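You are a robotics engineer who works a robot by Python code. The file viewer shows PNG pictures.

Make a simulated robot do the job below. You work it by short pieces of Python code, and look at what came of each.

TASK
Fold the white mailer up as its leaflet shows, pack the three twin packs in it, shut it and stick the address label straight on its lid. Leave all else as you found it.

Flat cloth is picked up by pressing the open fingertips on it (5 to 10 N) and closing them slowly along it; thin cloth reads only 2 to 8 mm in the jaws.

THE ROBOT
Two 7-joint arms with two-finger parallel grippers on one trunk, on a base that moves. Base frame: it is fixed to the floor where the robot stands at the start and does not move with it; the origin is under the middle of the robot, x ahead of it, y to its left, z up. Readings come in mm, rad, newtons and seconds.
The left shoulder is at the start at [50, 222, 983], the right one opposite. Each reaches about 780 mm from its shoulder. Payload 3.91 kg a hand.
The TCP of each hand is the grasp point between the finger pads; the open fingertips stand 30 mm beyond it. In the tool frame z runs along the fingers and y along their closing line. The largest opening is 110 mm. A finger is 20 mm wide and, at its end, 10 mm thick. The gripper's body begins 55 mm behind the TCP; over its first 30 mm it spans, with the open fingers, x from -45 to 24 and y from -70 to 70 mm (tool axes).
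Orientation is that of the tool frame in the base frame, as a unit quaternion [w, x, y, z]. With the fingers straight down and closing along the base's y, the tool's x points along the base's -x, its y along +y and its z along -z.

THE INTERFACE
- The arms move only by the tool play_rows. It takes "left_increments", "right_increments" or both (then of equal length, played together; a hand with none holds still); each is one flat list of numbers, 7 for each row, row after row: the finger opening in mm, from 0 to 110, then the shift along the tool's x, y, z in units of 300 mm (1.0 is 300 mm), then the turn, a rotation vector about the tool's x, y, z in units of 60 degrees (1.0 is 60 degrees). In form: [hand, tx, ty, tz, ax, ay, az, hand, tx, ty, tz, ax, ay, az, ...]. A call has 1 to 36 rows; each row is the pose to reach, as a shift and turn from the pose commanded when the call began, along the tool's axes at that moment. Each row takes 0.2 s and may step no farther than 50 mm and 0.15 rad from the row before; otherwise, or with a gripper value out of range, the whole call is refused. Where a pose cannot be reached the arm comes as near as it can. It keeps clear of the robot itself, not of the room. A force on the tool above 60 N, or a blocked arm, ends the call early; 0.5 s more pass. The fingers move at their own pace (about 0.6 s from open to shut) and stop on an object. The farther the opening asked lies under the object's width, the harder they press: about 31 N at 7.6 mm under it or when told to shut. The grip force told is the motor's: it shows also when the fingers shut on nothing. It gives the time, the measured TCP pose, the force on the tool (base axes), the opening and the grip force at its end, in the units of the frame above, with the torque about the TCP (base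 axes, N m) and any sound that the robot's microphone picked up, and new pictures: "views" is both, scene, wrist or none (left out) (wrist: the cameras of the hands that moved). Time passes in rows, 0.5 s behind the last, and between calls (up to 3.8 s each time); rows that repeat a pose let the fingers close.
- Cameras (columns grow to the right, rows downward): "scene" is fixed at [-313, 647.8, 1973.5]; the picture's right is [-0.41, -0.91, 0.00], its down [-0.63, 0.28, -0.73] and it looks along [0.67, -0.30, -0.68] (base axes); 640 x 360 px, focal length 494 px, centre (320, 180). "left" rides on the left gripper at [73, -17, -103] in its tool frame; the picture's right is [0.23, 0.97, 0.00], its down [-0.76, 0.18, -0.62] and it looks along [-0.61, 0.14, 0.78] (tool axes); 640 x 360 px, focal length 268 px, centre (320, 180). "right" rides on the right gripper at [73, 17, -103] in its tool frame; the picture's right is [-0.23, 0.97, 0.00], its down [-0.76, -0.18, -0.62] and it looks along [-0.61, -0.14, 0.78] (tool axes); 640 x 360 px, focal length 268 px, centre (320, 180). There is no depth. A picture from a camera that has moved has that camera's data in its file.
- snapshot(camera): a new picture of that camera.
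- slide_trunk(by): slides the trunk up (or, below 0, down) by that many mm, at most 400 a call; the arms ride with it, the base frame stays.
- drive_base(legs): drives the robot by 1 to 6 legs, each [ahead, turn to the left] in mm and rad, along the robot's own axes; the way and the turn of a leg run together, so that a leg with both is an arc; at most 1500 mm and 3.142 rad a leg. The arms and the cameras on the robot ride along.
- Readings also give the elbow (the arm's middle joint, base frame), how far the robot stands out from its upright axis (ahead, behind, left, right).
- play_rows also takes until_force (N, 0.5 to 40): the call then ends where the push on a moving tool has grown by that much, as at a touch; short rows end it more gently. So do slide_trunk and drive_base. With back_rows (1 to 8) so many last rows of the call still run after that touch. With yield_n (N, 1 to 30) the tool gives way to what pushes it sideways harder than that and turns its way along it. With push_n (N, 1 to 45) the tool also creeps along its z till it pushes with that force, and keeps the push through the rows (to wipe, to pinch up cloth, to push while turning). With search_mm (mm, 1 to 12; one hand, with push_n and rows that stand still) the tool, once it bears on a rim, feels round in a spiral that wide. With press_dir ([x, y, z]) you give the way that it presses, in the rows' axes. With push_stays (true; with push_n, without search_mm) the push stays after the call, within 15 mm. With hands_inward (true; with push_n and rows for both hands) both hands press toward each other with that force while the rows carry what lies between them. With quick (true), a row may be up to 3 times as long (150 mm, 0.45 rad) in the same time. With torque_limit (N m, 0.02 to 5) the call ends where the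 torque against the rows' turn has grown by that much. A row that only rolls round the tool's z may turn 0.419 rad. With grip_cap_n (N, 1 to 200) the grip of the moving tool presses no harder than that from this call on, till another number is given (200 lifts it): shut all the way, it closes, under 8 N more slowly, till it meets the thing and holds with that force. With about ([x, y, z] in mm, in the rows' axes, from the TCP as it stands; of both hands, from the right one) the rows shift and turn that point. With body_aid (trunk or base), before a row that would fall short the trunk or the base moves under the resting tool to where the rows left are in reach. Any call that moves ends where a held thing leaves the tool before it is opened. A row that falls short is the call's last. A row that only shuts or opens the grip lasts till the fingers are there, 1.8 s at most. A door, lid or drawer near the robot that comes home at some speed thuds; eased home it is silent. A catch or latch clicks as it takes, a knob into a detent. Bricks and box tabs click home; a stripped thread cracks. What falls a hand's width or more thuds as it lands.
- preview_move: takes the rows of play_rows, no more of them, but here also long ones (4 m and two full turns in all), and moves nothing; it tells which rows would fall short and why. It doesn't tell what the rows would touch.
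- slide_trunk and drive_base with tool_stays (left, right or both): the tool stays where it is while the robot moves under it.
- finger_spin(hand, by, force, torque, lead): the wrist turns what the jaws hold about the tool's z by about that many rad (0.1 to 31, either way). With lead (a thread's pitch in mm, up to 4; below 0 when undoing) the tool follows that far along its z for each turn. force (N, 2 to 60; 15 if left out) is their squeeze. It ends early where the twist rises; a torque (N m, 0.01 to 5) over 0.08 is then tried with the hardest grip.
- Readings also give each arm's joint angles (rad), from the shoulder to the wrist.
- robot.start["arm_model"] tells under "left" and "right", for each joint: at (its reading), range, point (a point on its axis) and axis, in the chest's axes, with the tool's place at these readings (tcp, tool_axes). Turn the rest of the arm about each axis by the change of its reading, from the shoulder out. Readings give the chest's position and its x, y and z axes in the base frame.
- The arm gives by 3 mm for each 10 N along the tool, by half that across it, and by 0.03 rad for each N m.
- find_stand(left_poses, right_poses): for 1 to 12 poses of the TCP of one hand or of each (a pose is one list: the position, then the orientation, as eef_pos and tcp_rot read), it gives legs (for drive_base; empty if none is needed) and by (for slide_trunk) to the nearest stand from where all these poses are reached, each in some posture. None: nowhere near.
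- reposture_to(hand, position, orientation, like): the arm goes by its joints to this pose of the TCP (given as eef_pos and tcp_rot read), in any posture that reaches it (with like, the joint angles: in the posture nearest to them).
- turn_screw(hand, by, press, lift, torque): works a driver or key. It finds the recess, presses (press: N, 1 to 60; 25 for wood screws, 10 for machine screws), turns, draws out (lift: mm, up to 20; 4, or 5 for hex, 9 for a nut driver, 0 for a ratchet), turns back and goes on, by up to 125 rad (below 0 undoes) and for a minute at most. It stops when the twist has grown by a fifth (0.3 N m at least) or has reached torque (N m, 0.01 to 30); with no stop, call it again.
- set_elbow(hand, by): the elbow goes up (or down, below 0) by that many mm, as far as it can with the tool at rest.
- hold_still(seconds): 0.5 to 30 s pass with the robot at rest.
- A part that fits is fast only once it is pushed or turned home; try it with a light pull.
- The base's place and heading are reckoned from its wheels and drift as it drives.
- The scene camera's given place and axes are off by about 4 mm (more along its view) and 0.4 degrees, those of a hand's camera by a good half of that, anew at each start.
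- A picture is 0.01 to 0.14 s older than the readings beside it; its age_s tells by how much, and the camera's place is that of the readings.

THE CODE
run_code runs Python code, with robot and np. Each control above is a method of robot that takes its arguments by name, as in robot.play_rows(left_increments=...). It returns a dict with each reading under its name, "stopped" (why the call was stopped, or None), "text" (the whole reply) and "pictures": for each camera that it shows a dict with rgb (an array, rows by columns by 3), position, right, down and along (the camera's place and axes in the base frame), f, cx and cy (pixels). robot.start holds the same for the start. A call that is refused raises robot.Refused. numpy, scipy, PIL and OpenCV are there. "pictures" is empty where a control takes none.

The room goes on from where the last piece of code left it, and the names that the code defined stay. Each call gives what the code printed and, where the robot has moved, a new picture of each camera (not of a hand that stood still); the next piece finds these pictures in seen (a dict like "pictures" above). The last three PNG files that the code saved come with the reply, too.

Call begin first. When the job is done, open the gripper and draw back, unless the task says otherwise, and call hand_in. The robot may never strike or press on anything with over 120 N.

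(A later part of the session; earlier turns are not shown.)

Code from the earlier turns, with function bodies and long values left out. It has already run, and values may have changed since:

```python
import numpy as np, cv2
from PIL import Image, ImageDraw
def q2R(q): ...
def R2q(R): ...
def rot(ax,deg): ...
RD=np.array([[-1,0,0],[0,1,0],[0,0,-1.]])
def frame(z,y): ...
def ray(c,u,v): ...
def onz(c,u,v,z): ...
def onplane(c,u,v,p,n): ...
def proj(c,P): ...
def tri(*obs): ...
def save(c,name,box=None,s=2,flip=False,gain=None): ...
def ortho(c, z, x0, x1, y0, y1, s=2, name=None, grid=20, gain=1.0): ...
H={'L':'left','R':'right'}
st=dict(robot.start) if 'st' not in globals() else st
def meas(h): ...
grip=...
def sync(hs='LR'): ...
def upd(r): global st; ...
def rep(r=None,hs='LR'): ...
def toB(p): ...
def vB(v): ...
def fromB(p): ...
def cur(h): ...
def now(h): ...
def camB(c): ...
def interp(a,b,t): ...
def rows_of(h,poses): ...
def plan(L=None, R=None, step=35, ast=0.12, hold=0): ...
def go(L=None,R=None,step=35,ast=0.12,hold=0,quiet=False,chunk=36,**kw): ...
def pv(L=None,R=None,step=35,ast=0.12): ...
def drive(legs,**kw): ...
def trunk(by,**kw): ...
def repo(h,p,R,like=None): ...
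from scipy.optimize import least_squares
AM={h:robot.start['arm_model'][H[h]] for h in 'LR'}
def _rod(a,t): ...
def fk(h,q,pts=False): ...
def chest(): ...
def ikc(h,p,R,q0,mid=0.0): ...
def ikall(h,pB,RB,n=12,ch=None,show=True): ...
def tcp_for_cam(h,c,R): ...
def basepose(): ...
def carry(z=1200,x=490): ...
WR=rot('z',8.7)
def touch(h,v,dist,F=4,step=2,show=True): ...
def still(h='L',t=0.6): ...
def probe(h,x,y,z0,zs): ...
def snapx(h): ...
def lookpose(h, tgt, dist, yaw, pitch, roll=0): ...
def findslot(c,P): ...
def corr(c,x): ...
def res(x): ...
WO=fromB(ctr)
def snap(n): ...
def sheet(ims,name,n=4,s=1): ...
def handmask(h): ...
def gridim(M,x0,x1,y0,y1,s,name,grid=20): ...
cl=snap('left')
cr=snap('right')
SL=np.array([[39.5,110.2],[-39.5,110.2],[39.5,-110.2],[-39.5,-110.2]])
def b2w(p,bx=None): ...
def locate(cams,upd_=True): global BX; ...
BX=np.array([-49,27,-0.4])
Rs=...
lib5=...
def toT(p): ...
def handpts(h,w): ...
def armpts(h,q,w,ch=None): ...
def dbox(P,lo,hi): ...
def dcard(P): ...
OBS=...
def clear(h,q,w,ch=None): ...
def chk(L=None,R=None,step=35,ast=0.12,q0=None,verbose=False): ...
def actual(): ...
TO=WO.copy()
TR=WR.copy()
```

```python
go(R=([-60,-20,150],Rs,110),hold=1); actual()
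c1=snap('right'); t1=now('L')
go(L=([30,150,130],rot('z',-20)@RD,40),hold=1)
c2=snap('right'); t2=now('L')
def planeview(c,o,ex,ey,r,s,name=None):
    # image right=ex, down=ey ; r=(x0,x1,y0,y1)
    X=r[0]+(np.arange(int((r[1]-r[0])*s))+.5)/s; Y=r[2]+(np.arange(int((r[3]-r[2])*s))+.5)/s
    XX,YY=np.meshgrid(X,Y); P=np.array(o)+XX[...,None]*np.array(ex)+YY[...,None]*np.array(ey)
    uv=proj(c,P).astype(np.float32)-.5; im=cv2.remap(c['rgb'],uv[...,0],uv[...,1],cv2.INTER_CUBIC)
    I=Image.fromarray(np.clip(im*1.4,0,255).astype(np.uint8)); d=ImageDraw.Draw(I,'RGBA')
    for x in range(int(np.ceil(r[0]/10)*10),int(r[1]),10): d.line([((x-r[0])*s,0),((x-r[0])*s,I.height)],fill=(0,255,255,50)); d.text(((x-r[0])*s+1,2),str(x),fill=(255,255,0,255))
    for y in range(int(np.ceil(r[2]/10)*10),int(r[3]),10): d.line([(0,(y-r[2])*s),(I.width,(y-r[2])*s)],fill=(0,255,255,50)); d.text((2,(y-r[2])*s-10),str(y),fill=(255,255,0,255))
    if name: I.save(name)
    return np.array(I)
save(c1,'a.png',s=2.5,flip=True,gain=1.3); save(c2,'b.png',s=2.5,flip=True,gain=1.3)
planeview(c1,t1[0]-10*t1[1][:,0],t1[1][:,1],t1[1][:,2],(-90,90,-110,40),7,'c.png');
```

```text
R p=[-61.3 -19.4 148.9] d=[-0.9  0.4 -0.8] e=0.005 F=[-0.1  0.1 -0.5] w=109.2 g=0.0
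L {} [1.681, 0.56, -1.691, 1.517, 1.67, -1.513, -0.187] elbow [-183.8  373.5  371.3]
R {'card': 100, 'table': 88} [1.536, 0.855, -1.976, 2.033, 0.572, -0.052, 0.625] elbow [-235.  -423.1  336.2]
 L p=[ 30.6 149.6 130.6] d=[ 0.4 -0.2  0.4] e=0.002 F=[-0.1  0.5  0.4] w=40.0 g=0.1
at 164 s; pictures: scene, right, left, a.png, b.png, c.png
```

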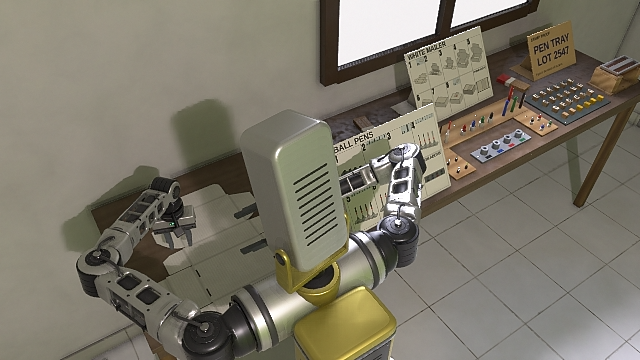

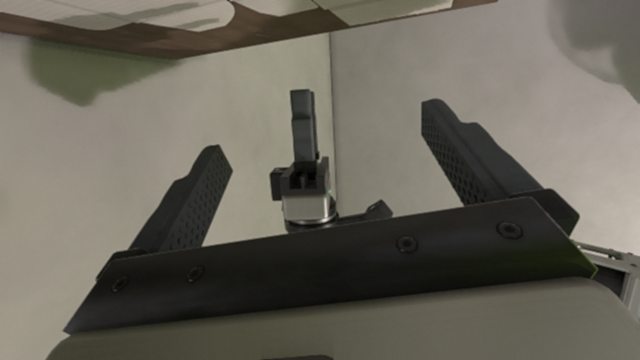

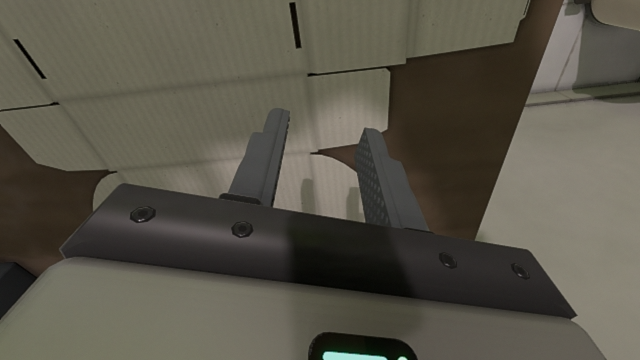

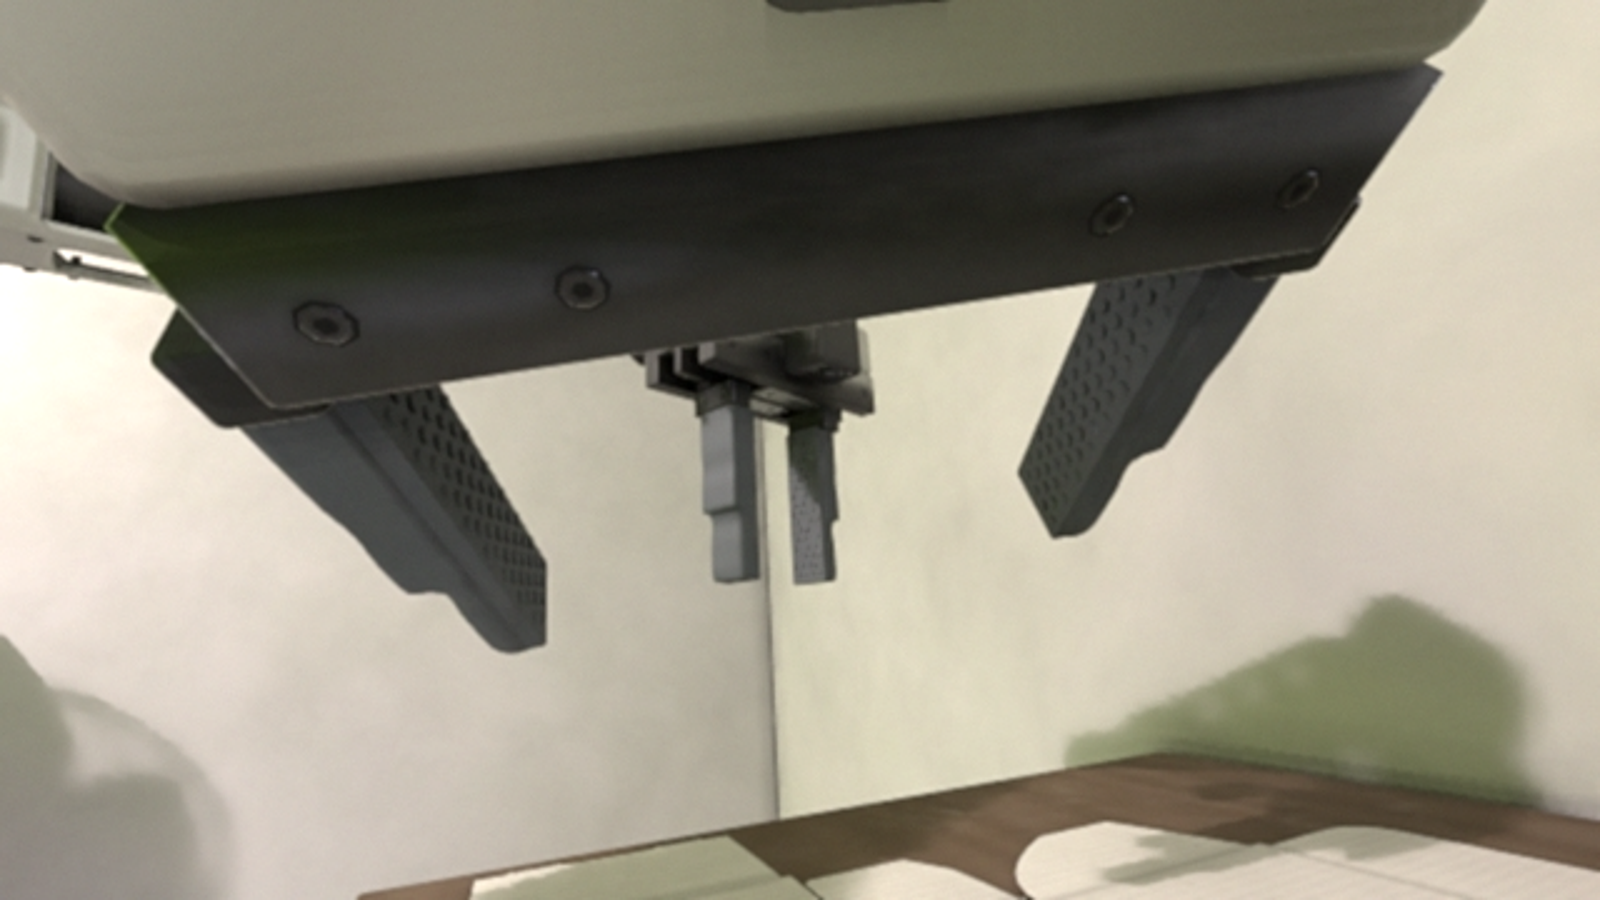

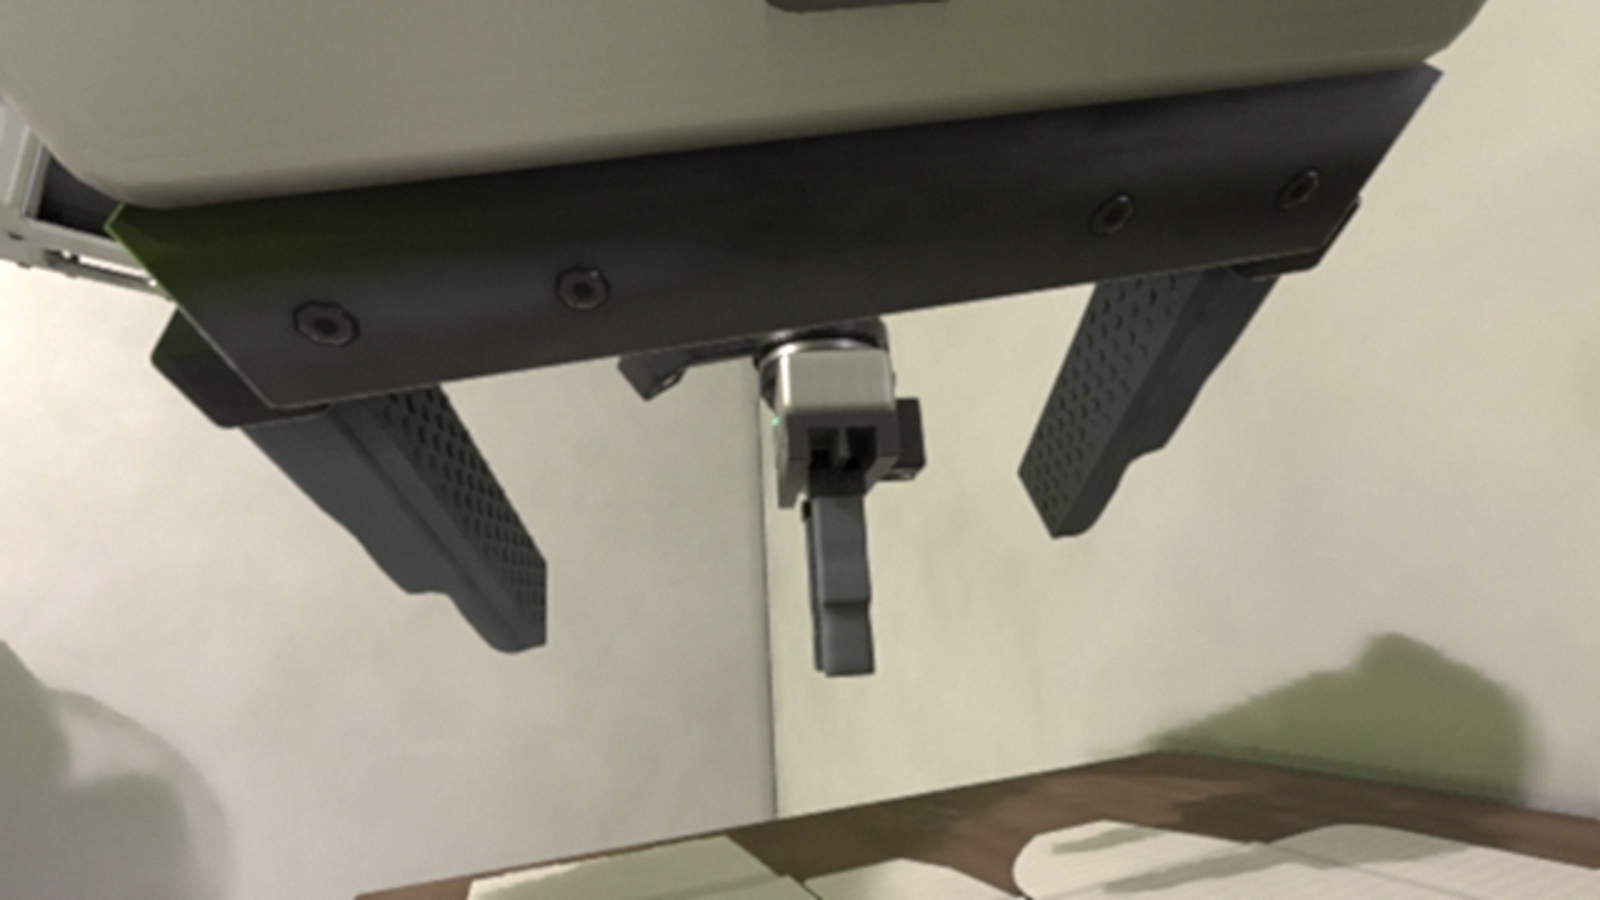

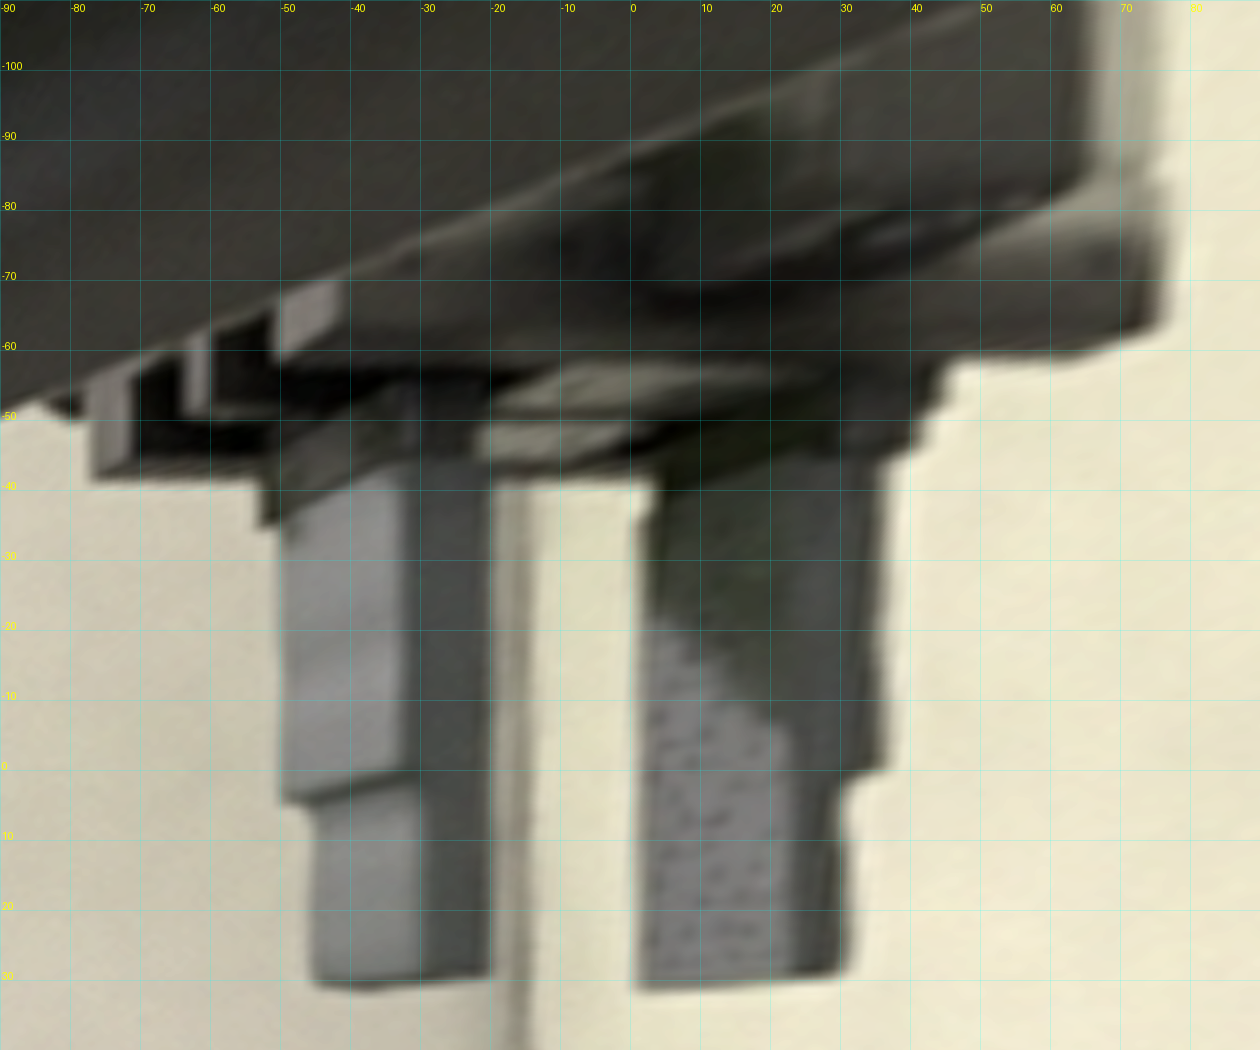

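```python
lib6 = r'''
def setbox(x,y,deg):   # shift of the work frame within itself
    global WO,WR
    WO=fromB([x,y,0]); WR=WR@rot('z',deg)
    print('box in table frame',toT(WO),round(float(np.degrees(np.arctan2((TR.T@WR)[1,0],(TR.T@WR)[0,0]))),2))
def mir(P): return [(x,-y) for x,y in P]
ZH=1.5
ear=[(78,113.5),(78,181),(82,184),(135,184),(148,160),(151,113.5)]
wing=[(156,105),(158,118),(170,141),(195,162),(218,175),(268,175),(292,105)]
PAN={'base':(None,None,None,[(-74.5,-117),(-74.5,117),(75,117),(75,-117)]),
 'F':('base',(-74.5,0),(0,1),[(-74.5,-113.5),(-74.5,113.5),(-152.5,113.5),(-152.5,-113.5)]),
 'B':('base',(75,0),(0,-1),[(75,-113.5),(75,113.5),(153,113.5),(153,-113.5)]),
 'lid':('B',(153,0),(0,-1),[(153,-105),(153,105),(299,105),(299,-105)]),
 'T':('lid',(299,0),(0,-1),[(299,-100),(299,100),(355,100),(367,93),(372,80),(372,-80),(367,-93),(355,-100)])}
for n,s in (('l',1),('r',-1)):
    m=(lambda P:P) if s>0 else mir
    PAN['eB'+n]=('B',(0,113.5*s),(s,0),m(ear)); PAN['eF'+n]=('F',(0,113.5*s),(s,0),m([(-x,y) for x,y in ear]))
    PAN['W'+n]=('lid',(0,105*s),(s,0),m(wing))
    PAN['S'+n]=('base',(0,117*s),(s,0),m([(-76,117),(-76,195),(76,195),(76,117)]))
    PAN['M'+n]=('S'+n,(0,195*s),(s,0),m([(-72,195),(-72,202),(72,202),(72,195)]))
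    PAN['I'+n]=('M'+n,(0,202*s),(s,0),m([(-72,202),(-69,279),(69,279),(72,202)]))
if 'ANG' not in globals(): ANG={k:0. for k in PAN}
def ptf(k,A=None):
    A=A or ANG
    par,p,ax,_=PAN[k]
    if par is None: return np.eye(3),np.zeros(3)
    R0,t0=ptf(par,A); R=rot([ax[0],ax[1],0],A[k]); p=np.array([p[0],p[1],ZH])
    return R0@R,R0@(p-R@p)+t0
def ppt(k,x,y,z=ZH,A=None):
    R,t=ptf(k,A); return R@np.array([x,y,z],float)+t
def ppoly(k,z=ZH,A=None):
    R,t=ptf(k,A); return np.array([R@np.array([x,y,z])+t for x,y in PAN[k][3]])
def overlay(c,name=None,s=2.5,flip=True,A=None,keys=None,gain=1.25,box=None):
    a=np.clip(c['rgb'].astype(float)*gain,0,255).astype(np.uint8)
    im=cv2.resize(a,None,fx=s,fy=s,interpolation=cv2.INTER_CUBIC)
    for k in keys or PAN:
        P=ppoly(k,A=A)
        for i in range(len(P)):
            S=np.linspace(P[i],P[(i+1)%len(P)],16); ok=(S-c['position'])@c['along']>15
            if ok.sum()>1: cv2.polylines(im,[np.clip(proj(c,S[ok])*s-.5,-9000,9000).round().astype(np.int32)],False,(255,40,40),1,cv2.LINE_AA)
    if box: im=im[int(box[1]*s):int(box[3]*s),int(box[0]*s):int(box[2]*s)]
    if flip: im=im[::-1,::-1]
    if name: Image.fromarray(np.ascontiguousarray(im)).save(name)
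    return np.ascontiguousarray(im)
def fpts(w):
    return np.array([(x,s*(w/2+t),z) for s in (-1,1) for x in (-10,10) for z,t in ((30,0),(30,10),(0,14.5),(-45,14.5),(-45,0))],float)
def tipat(P,R,w=0,n=(0,0,-1)):
    # TCP so that the fingertips' middle lies over P and their farthest point along n lies in the plane through P
    n=np.array(n,float); n/=np.linalg.norm(n); F=fpts(w); F=F[F[:,2]==30]@R.T; c=F.mean(0)
    return np.array(P,float)-c-n*((F-c)@n).max()
def hcloud(h,w):
    P=[]
    for s in (-1,1):
        for z in np.arange(30,-56,-5.):
            t=10 if z>0 else 14.5
            for x in (-10,0,10):
                for y in (0,t/2,t): P.append((x,s*(w/2+y),z,0))
    for z in (-55,-70,-85,-100,-120):
        for x in (-24,0,24):
            for y in np.linspace(-64,64,11): P.append((x,y,z,1))
    for z in (-65,-85,-100):
        for y in (-25,0,25): P.append((-45,y,z,1))
    cy=-17 if h=='L' else 17
    for x in (60,80,100):
        for y in (-25,0,25):
            for z in (-92,-110,-130): P.append((x,cy+y,z,1))
    for z in (-140,-170,-200,-230):
        for a in np.linspace(0,6.28,12,endpoint=False): P.append((48*np.cos(a),48*np.sin(a),z,1))
    return np.array(P,float)
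def pdist(k,P,A=None):
    R,t=ptf(k,A); Q=(P-t)@R; poly=np.array(PAN[k][3],float)
    a=poly; b=np.roll(poly,-1,0); ab=b-a; ap=Q[:,None,:2]-a[None]
    tt=np.clip((ap*ab).sum(2)/(ab*ab).sum(1),0,1); d=np.linalg.norm(ap-tt[...,None]*ab,axis=2).min(1)
    cr=ab[None,:,0]*ap[...,1]-ab[None,:,1]*ap[...,0]; ins=(cr>=0).all(1)|(cr<=0).all(1); d[ins]=0
    return np.hypot(d,Q[:,2]-ZH)-1.5
def near(h,p,R,w,A=None,lim=15):
    C=hcloud(h,w); P=C[:,:3]@R.T+p; o={}
    for k in PAN:
        d=pdist(k,P,A)
        for nm,m in (('f',C[:,3]==0),('BODY',C[:,3]==1)):
            if d[m].min()<lim: o[k+':'+nm]=round(float(d[m].min()))
    return o
def locate(cams,guess=(0,0,0),apply=True):
    A=[];B=[]
    for c in cams:
        for s_ in SL:
            f=findslot(c,b2w([*s_,3],guess))
            if f is not None: A.append(s_);B.append(f[:2])
    A=np.array(A);B=np.array(B)
    if len(A)<2: print('few',A,B); return
    f=lambda x:np.r_[(np.array([b2w([*a,0],x)[:2] for a in A])-B).ravel(),0.3*(x[2]-guess[2])]
    s=least_squares(f,np.array(guess,float)); print('box',s.x.round(2).tolist(),'n',len(A),'res',np.abs(s.fun).max().round(1))
    if apply: setbox(*s.x)
    return s.x
def aim(z,cam):  # tool frame from the fingers' direction and the side where the camera (tool x) is
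    z=np.array(z,float); z/=np.linalg.norm(z); x=np.array(cam,float); x=x-z*(x@z); x/=np.linalg.norm(x)
    return np.column_stack([x,np.cross(z,x),z])
'''
open('lib6.py','w').write(lib6); exec(lib6)
setbox(*BX)
RH=aim([0,0.45,-1],[0,-1,0]); pH=tipat([20,-35,3],RH)
print(pH)
RF=aim([0.55,-0.45,-0.7],[-0.2,1,0])
def arcpt(k,x,y,a,off=0):
    A=dict(ANG); A[k]=a; R,t=ptf(k,A); return R@np.array([x,y,-off])+t, R[:,2]
def pushpose(k,x,y,a,R,w=0):
    P,n=arcpt(k,x,y,a); return tipat(P,R,w,n)
path=[(pushpose('F',-74.5-62,45,a,RF),RF,0) for a in range(-20,121,10)]
for a,(p,R,w) in zip(range(-20,121,10),path):
    print(a,p,near('L',p,R,0,{**ANG,'F':max(a,0)},6))
chk(R=[(pH+[0,0,90],RH,0),(pH,RH,0)]);
chk(L=[(path[0][0]+[-40,0,130],RF,0),(path[0][0]+[-40,0,0],RF,0)]+path);
```

```text
box in table frame [-49.2  27.1   0. ] -0.58
[ 20.  -47.3  34.5]
-20 [-146.4   58.5   -6.7] {'F:f': -1}
-10 [-150.3   58.5    1.8] {'F:f': -1}
0 [-153.    58.5   11. ] {'F:f': -1}
10 [-154.3   58.5   20.9] {'F:f': -1}
20 [-153.9   58.5   31.2] {'F:f': -1}
30 [-151.6   58.5   41.7] {'F:f': -1}
40 [-147.3   58.5   51.9] {'F:f': -1}
50 [-141.1   58.5   61.5] {'F:f': 0}
60 [-132.9   58.5   70. ] {'F:f': 0}
70 [-123.    58.5   76.9] {'F:f': 0}
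80 [-112.7   58.5   81.7] {'F:f': 0}
90 [-102.1   58.5   84.6] {'F:f': 0}
100 [-90.9  58.5  85.5] {'F:f': 0}
110 [-79.4  58.5  84.3] {'F:f': 0}
120 [-68.1  58.5  80.9] {'F:f': 0}
10 rows {'Rmg': (0.03, 3), 'RtableF': (3.0, 9)}
  q R [1.83, 0.18, -2.53, 1.51, -0.54, 0.42, 2.09]
32 rows {'Lik': (-77.0, 11), 'Lmg': (0.03, 8), 'LtableF': (-1.0, 17), 'Ltable': (46.0, 17), 'LR': (49.0, 4)}
  q L [1.32, 0.87, -1.92, 2.32, 0.3, -0.88, 0.36]
at 164 s; pictures: none, as the robot has not moved
```

```python
for cam in ([-1,0,0],[0,-1,0],[-1,-1,0]):
    RH=aim([0,0.45,-1],cam); pH=tipat([20,-35,3],RH); print(cam); ikall('R',pH,RH,n=8); pv(R=[(pH+[0,0,90],RH,0),(pH,RH,0)])
for z,cam in (([0.55,-0.45,-0.7],[-1,-0.3,-1]),([0.55,-0.45,-0.7],[-0.2,1,0]),([0.45,-0.35,-0.8],[-1,0,0])):
    RF=aim(z,cam); path=[(pushpose('F',-74.5-62,45,a,RF),RF,0) for a in range(-20,121,10)]
    print(z,cam); ikall('L',path[0][0]+[-30,0,0],RF,n=8); pv(L=[(path[0][0]+[-30,0,130],RF,0),(path[0][0]+[-30,0,0],RF,0)]+path)
```

```text
[-1, 0, 0]
   R [1.08, 0.48, -1.36, 1.51, 1.38, -1.16, 0.96] margin 0.85 j6 elbow [-147.  -359.5  232.1]
   R [1.2, 0.49, -1.54, 1.51, -1.65, 1.05, -2.17] margin 0.84 j7 elbow [-136.1 -362.5  259.8]
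17 rows: every row is in reach
[0, -1, 0]
   R [1.1, 0.48, -1.4, 1.51, 1.4, -1.14, -0.61] margin 0.87 j6 elbow [-144.7 -360.5  237.7]
   R [1.54, 0.42, -2.04, 1.51, -1.29, 0.73, 2.51] margin 0.50 j7 elbow [-111.8 -345.4  340.3]
   R [1.02, 0.46, -1.28, 1.51, -1.81, 1.21, 2.52] margin 0.49 j7 elbow [-152.6 -356.5  219.2]
10 rows: every row is in reach
[-1, -1, 0]
   R [1.12, 0.48, -1.42, 1.52, 1.41, -1.13, 0.23] margin 0.88 j6 elbow [-143.4 -361.2  241.1]
   R [1.84, 0.18, -2.54, 1.52, -0.52, 0.42, 2.9] margin 0.03 j3 elbow [-102.2 -281.   419.6]
   R [0.53, 0.02, -0.4, 1.52, -2.52, 1.79, 2.97] margin 0.03 j7 elbow [-226.1 -238.   109. ]
   R [1.23, 0.49, -1.58, 1.52, -1.63, 1.03, -2.9] margin 0.10 j7 elbow [-133.5 -362.9  267.4]
12 rows: every row is in reach
[0.55, -0.45, -0.7] [-1, -0.3, -1]
   L [0.09, 0.87, -1.17, 2.34, -0.13, -0.91, 1.43] margin 0.17 j4 elbow [-372.9  416.9  152.3]
   L [1.02, 0.8, -2.17, 2.34, 2.83, 1.06, -0.97] margin 0.03 j5 elbow [-218.2  405.5  232.1]
   L [-0.71, -0.2, -0.15, 2.34, -2.83, 1.08, 2.94] margin 0.04 j5 elbow [-569.6  136.3  123.5]
27 rows: left hand would fall short: row 7, 8, 9, 10, 11 (row 7: joint 4 at its end (1 is at the shoulder); short by 28.0 mm and 0.087 rad; another posture of the arm reaches the last pose; with body_aid the robot looks for a place from which the rows are in reach)
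[0.55, -0.45, -0.7] [-0.2, 1, 0]
   L [0.2, 0.89, -1.29, 2.35, -0.16, -0.93, 0.01] margin 0.17 j4 elbow [-353.1  421.8  160.9]
   L [-0.7, -0.15, -0.18, 2.35, -2.83, 1.06, 1.48] margin 0.03 j5 elbow [-569.5  151.5  119.7]
31 rows: left hand would fall short: row 9, 10, 11, 12, 13, 14, 15 (row 9: joint 4 at its end (1 is at the shoulder); short by 3.0 mm and 0.017 rad; another posture of the arm reaches the last pose; with body_aid the robot looks for a place from which the rows are in reach)
[0.45, -0.35, -0.8] [-1, 0, 0]
   L [0.15, 0.77, -1.12, 2.37, 0.09, -1.19, 1.41] margin 0.14 j4 elbow [-356.7  395.3  134.1]
27 rows: left hand would fall short: row 7, 8, 9, 10, 11 (row 7: joint 4 at its end (1 is at the shoulder); short by 15.0 mm and 0.035 rad; another posture of the arm reaches the last pose; with body_aid the robot looks for a place from which the rows are in reach)
at 164 s; pictures: scene
```

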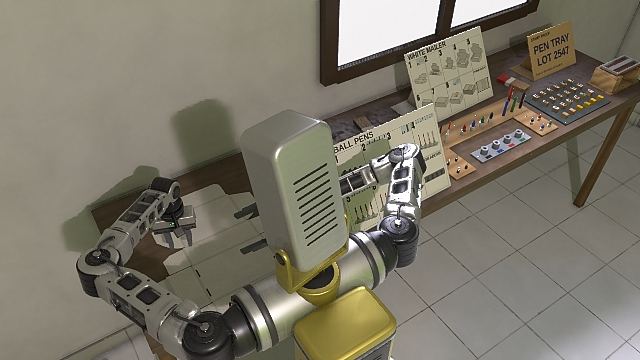

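```python
RH=aim([0,0.45,-1],[-0.3,-1,0]); pH=tipat([20,-35,3],RH)
RF=aim([0.5,-0.22,-0.85],[-1,0.3,0])
path=[(pushpose('F',-74.5-62,50,a,RF),RF,0) for a in range(-25,121,10)]
pre=[(path[0][0]+[-22,0,80],RF,0),(path[0][0]+[-22,0,0],RF,0)]
print([ (np.round(p).tolist(),near('L',p,R,0,None,8)) for p,R,w in pre+path[:2]])
go(L=([-60,150,150],RD,0),quiet=True)
chk(R=[(pH+[0,0,90],RH,0),(pH,RH,0)]);
go(R=[(pH+[0,0,90],RH,0),(pH+[0,0,8],RH,0)],hold=1)
actual()
chk(L=pre+path); pv(L=pre+path);
```

```text
[([-166.0, 57.0, 76.0], {}), ([-166.0, 57.0, -4.0], {'F:f': 0}), ([-144.0, 57.0, -4.0], {'F:f': -1}), ([-148.0, 57.0, 5.0], {'F:f': -1})]
10 rows {'Rmg': (0.34, 1), 'RtableF': (3.0, 9)}
  q R [1.55, 0.42, -2.05, 1.52, 1.86, -0.72, -0.32]
 R p=[ 20.4 -46.7  43.3] d=[ 0.3  0.4 -0.2] e=0.003 F=[ 0.2 -0.  -0.9] w=0.2 g=23.9
L {} [1.648, 0.831, -1.712, 2.046, 1.573, -1.473, 1.199] elbow [-227.7  438.2  366.9]
R {'tableF': 10, 'table': 75} [1.883, 0.145, -2.578, 1.525, -0.401, 0.417, 2.316] elbow [-158.6 -244.9  429.9]
24 rows {'Lik': (-19.0, 5), 'Lmg': (0.03, 4), 'LtableF': (-4.0, 9), 'Ltable': (54.0, 9), 'LR': (55.0, 23)}
  q L [1.52, 0.67, -1.97, 2.3, 0.65, -1.16, 1.62]
24 rows: left hand would fall short: row 6 (row 6: joint 4 at its end (1 is at the shoulder); short by 27.0 mm and 0.105 rad; another posture of the arm reaches the last pose; with body_aid the robot looks for a place from which the rows are in reach)
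at 168 s; pictures: scene, right, left
```

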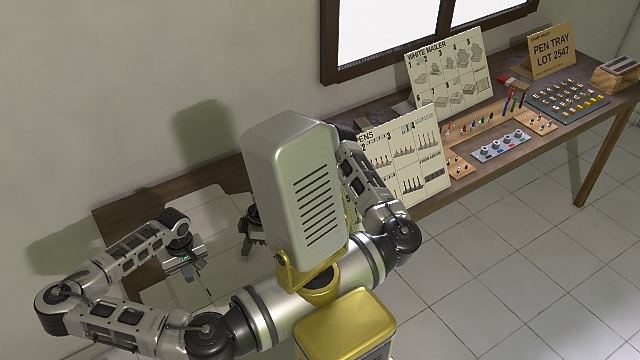

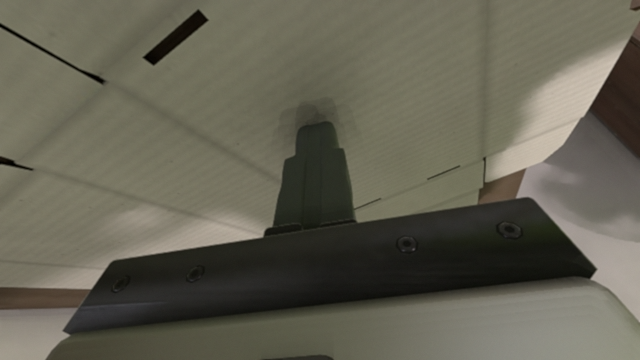

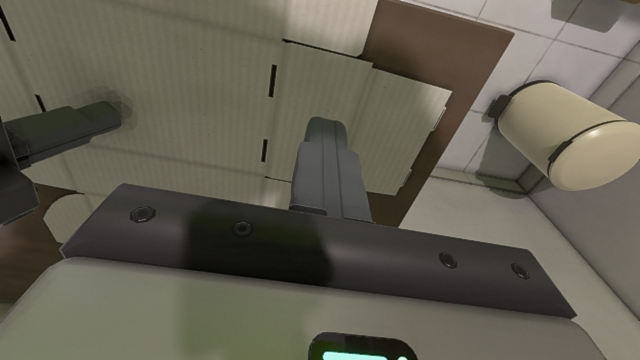

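```python
go(R=(pH+[0,0,40],RH,0),quiet=True)
trunk(60)
repo('R',pH+[0,0,100],RH,[1.3,0.5,-1.5,1.6,1.45,-1.15,-0.35])
actual()
pre=[(path[0][0]+[-30,0,70],RF,0),(path[0][0]+[-30,0,0],RF,0)]
print([ (np.round(p).tolist(),near('L',p,R,0,None,8)) for p,R,w in pre+path[:2]])
chk(L=pre+path); pv(L=pre+path);
```

```text
L p=[-60.6 151.3 209.8] d=[0. 0. 0.] e=0.000 F=[ 0.5 -0.7 -0.3] w=0.2 g=24.6
 R p=[ 19.9 -47.5 135.2] d=[0. 0. 0.] e=0.000 F=[0.5 0.  1. ] w=0.2 g=24.3
[203.2, 417.2, 1197.0] [-439.0, 43.0]
 R p=[ 19.4 -46.9 135.2] d=[-0.6  0.4 -0.3] e=0.003 F=[-0.1 -0.8 -0.8] w=0.2 g=24.1
[1.216, 0.504, -1.435, 1.571, 1.482, -1.169, -0.241]
L {} [1.648, 0.831, -1.719, 2.046, 1.569, -1.466, 1.201] elbow [-229.   436.3  432.2]
R {} [1.216, 0.504, -1.435, 1.571, 1.482, -1.169, -0.241] elbow [-187.7 -337.1  328.4]
[([-174.0, 57.0, 66.0], {}), ([-174.0, 57.0, -4.0], {'F:f': 7}), ([-144.0, 57.0, -4.0], {'F:f': -1}), ([-148.0, 57.0, 5.0], {'F:f': -1})]
23 rows {'Lmg': (0.1, 4), 'LtableF': (-4.0, 8), 'Ltable': (54.0, 8)}
  q L [0.99, 0.71, -1.63, 2.19, 0.42, -1.24, 1.36]
23 rows: every row is in reach
at 174 s; pictures: scene, right, left
```

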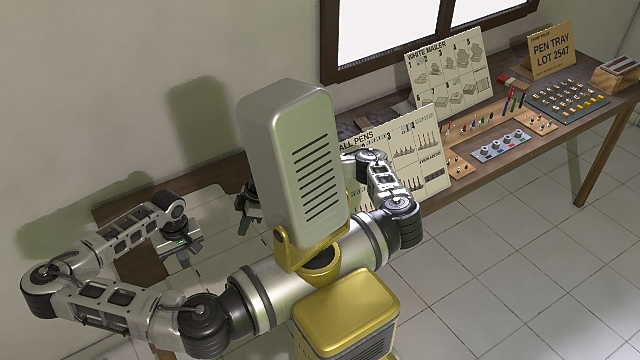

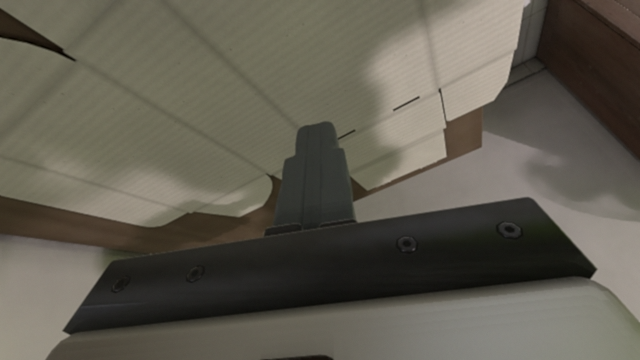

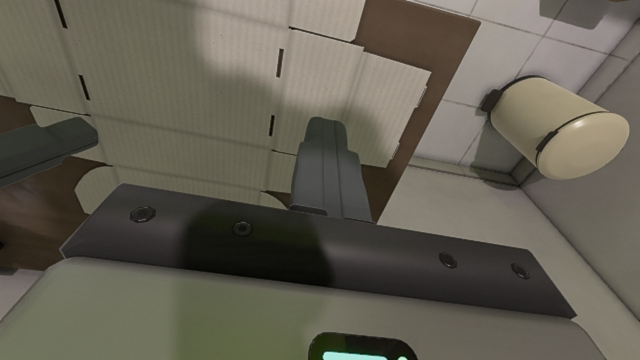

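```python
def press(h,P,R,F=8,w=0):
    p=tipat(P,R,w)
    go(**{h:(p+[0,0,12],R,w)},hold=1,quiet=True); go(**{h:(p+[0,0,5],R,w)},hold=1,quiet=True)
    d=F/2.2
    for i in range(4):
        go(**{h:(p-[0,0,d],R,w)},step=3,hold=3,quiet=True,filt=False); f=vB(st[H[h]+'_contact_force'])[2]
        if abs(f-F)<2: break
        d+=np.clip((F-f)/2.5,-2,2.5)
    rep(None,h)
def edgepose(k,x,y,a,R,s=12,w=0,bias=1):
    # the finger's leading flank, s from its tip, meets the panel's free edge point (x,y)
    A=dict(ANG); A[k]=a; Rk,t=ptf(k,A); E=Rk@np.array([x,y,0.])+t
    par,p0,ax,_=PAN[k]; axw=Rk@np.array([ax[0],ax[1],0.]); hp=Rk@np.array([p0[0],p0[1],ZH])+t
    inw=hp-E; inw-=axw*(inw@axw); inw/=np.linalg.norm(inw)
    n=np.cross(axw,R[:,2]); n/=np.linalg.norm(n)
    if n@(inw+Rk[:,2])<0: n=-n
    F=fpts(w); F=F[F[:,2]==30]@R.T; v=F[(F@n)>(F@n).max()-0.5].mean(0)
    return E+inw*bias-(v-s*R[:,2])
press('R',[15,-35,3],RH,8)
ep=[(edgepose('F',-152.5,50,a,RF),RF,0) for a in range(0,61,6)]
pre=[(ep[0][0]+[-14,0,70],RF,0),(ep[0][0]+[-14,0,-2],RF,0)]
print([ (np.round(p).tolist(),near('L',p,R,0,None,8)) for p,R,w in pre+ep[:1]])
chk(L=pre+ep)
go(L=pre,hold=1)
go(L=ep[:6],step=4,hold=4)
rep()
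overlay(snap('left'),'a.png',A={**ANG,'F':30});
```

```text
R p=[ 13.8 -48.3  33.9] d=[-1.2 -1.   2.9] e=0.004 F=[-1.5 -0.5  8.1] w=0.2 g=24.4
[([-185.0, 46.0, 81.0], {}), ([-185.0, 46.0, 9.0], {}), ([-171.0, 46.0, 11.0], {'F:f': 0})]
20 rows {'Lmg': (0.06, 4), 'LtableF': (24.0, 11)}
  q L [0.91, 0.68, -1.73, 2.32, 0.25, -1.37, 1.49]
 L p=[-186.6   43.2    9.2] d=[-0.8 -2.2  0.4] e=0.003 F=[ 0.2  0.2 -0.5] w=0.2 g=24.3
 L p=[-165.2   45.1   51.7] d=[-3.3 -1.3  2.4] e=0.009 F=[-3.1  2.  -2.6] w=0.2 g=24.5
 L p=[-165.2   45.1   51.7] d=[-3.3 -1.3  2.4] e=0.009 F=[-3.1  2.  -2.6] w=0.2 g=24.5
 R p=[ 16.  -46.8  36.9] d=[1.  0.5 5.9] e=0.006 F=[-0.  -1.6 11.2] w=0.2 g=24.0
at 187 s; pictures: scene, right, left, a.png
```

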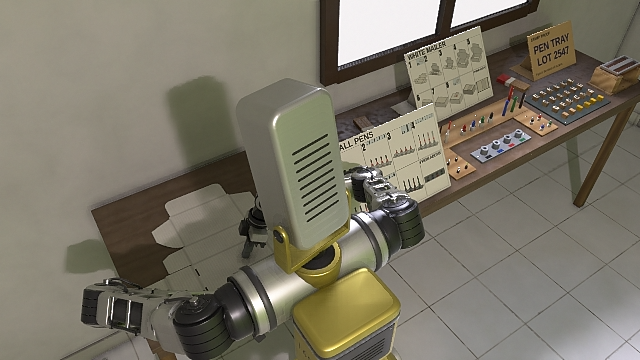

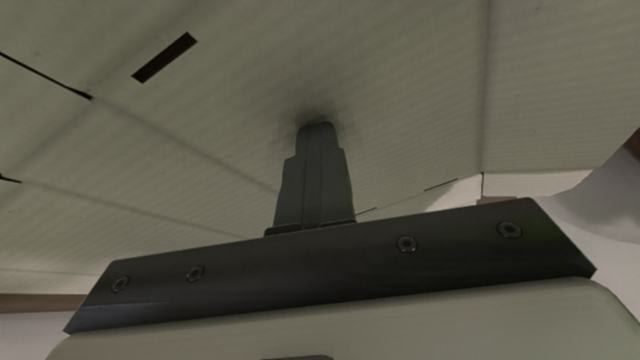

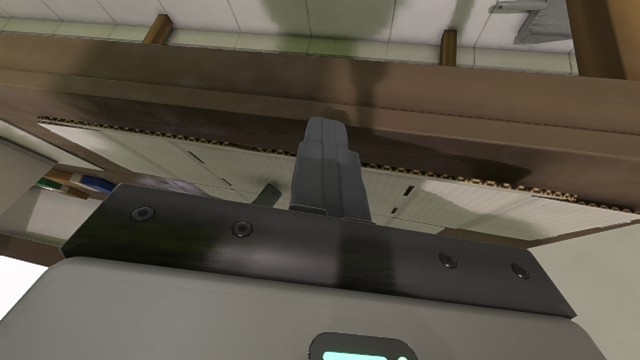

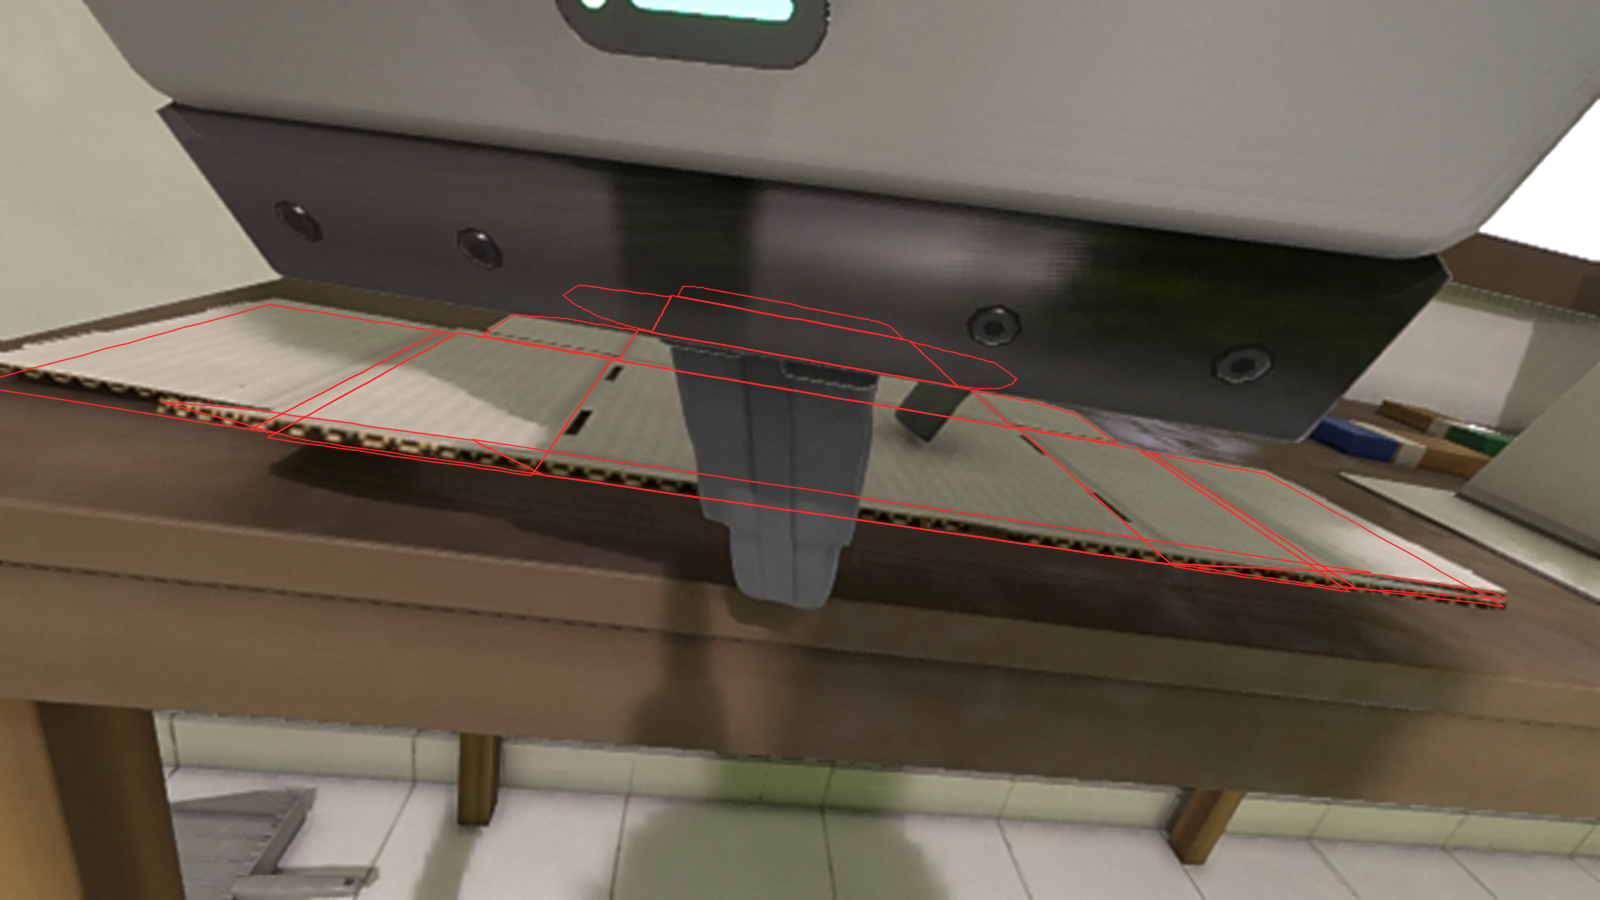

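```python
go(L=ep[6:10],step=4,hold=4); rep(None,'R')
path={a:(pushpose('F',-74.5-63,50,a,RF),RF,0) for a in range(60,151,5)}
print(ep[9][0],path[60][0])
for grp in ([60,65,70,75],[80,85,90,95],[100,105,110,115]):
    go(L=[path[a] for a in grp],step=4,hold=4,filt=False); rep(None,'R')
overlay(snap('left'),'a.png',A={**ANG,'F':115});overlay(snap('right'),'b.png',A={**ANG,'F':115});
```

```text
L p=[-142.    46.6   75.1] d=[-1.1  0.2  1.6] e=0.008 F=[-3.   2.5 -0.9] w=0.2 g=24.4
 R p=[ 16.7 -47.9  36.2] d=[ 1.7 -0.6  5.2] e=0.010 F=[ 2.1 -1.   7.5] w=0.2 g=24.5
[-140.9   46.4   73.5] [-132.4   56.5   74.6]
 L p=[-120.9   55.    83.9] d=[-2.4 -1.6 -0.2] e=0.007 F=[-3.6  1.3  0.1] w=0.2 g=23.9
 R p=[ 17.  -45.9  35.6] d=[2.  1.4 4.6] e=0.015 F=[3.9 1.  5.3] w=0.2 g=24.6
 L p=[-98.2  55.6  91.6] d=[-2.3 -1.   1. ] e=0.007 F=[-2.2 -0.2 -2.2] w=0.2 g=24.3
 R p=[ 17.  -46.   35.4] d=[2.  1.3 4.4] e=0.015 F=[4.  0.7 5.8] w=0.2 g=24.2
 L p=[-74.3  55.2  91.1] d=[-2.8 -1.4  3.2] e=0.005 F=[-3.  -1.2  1.8] w=0.2 g=24.6
 R p=[ 16.8 -46.8  33.8] d=[1.8 0.5 2.8] e=0.013 F=[3.6 0.4 5.3] w=0.2 g=24.3
at 198 s; pictures: scene, left, a.png, b.png
```

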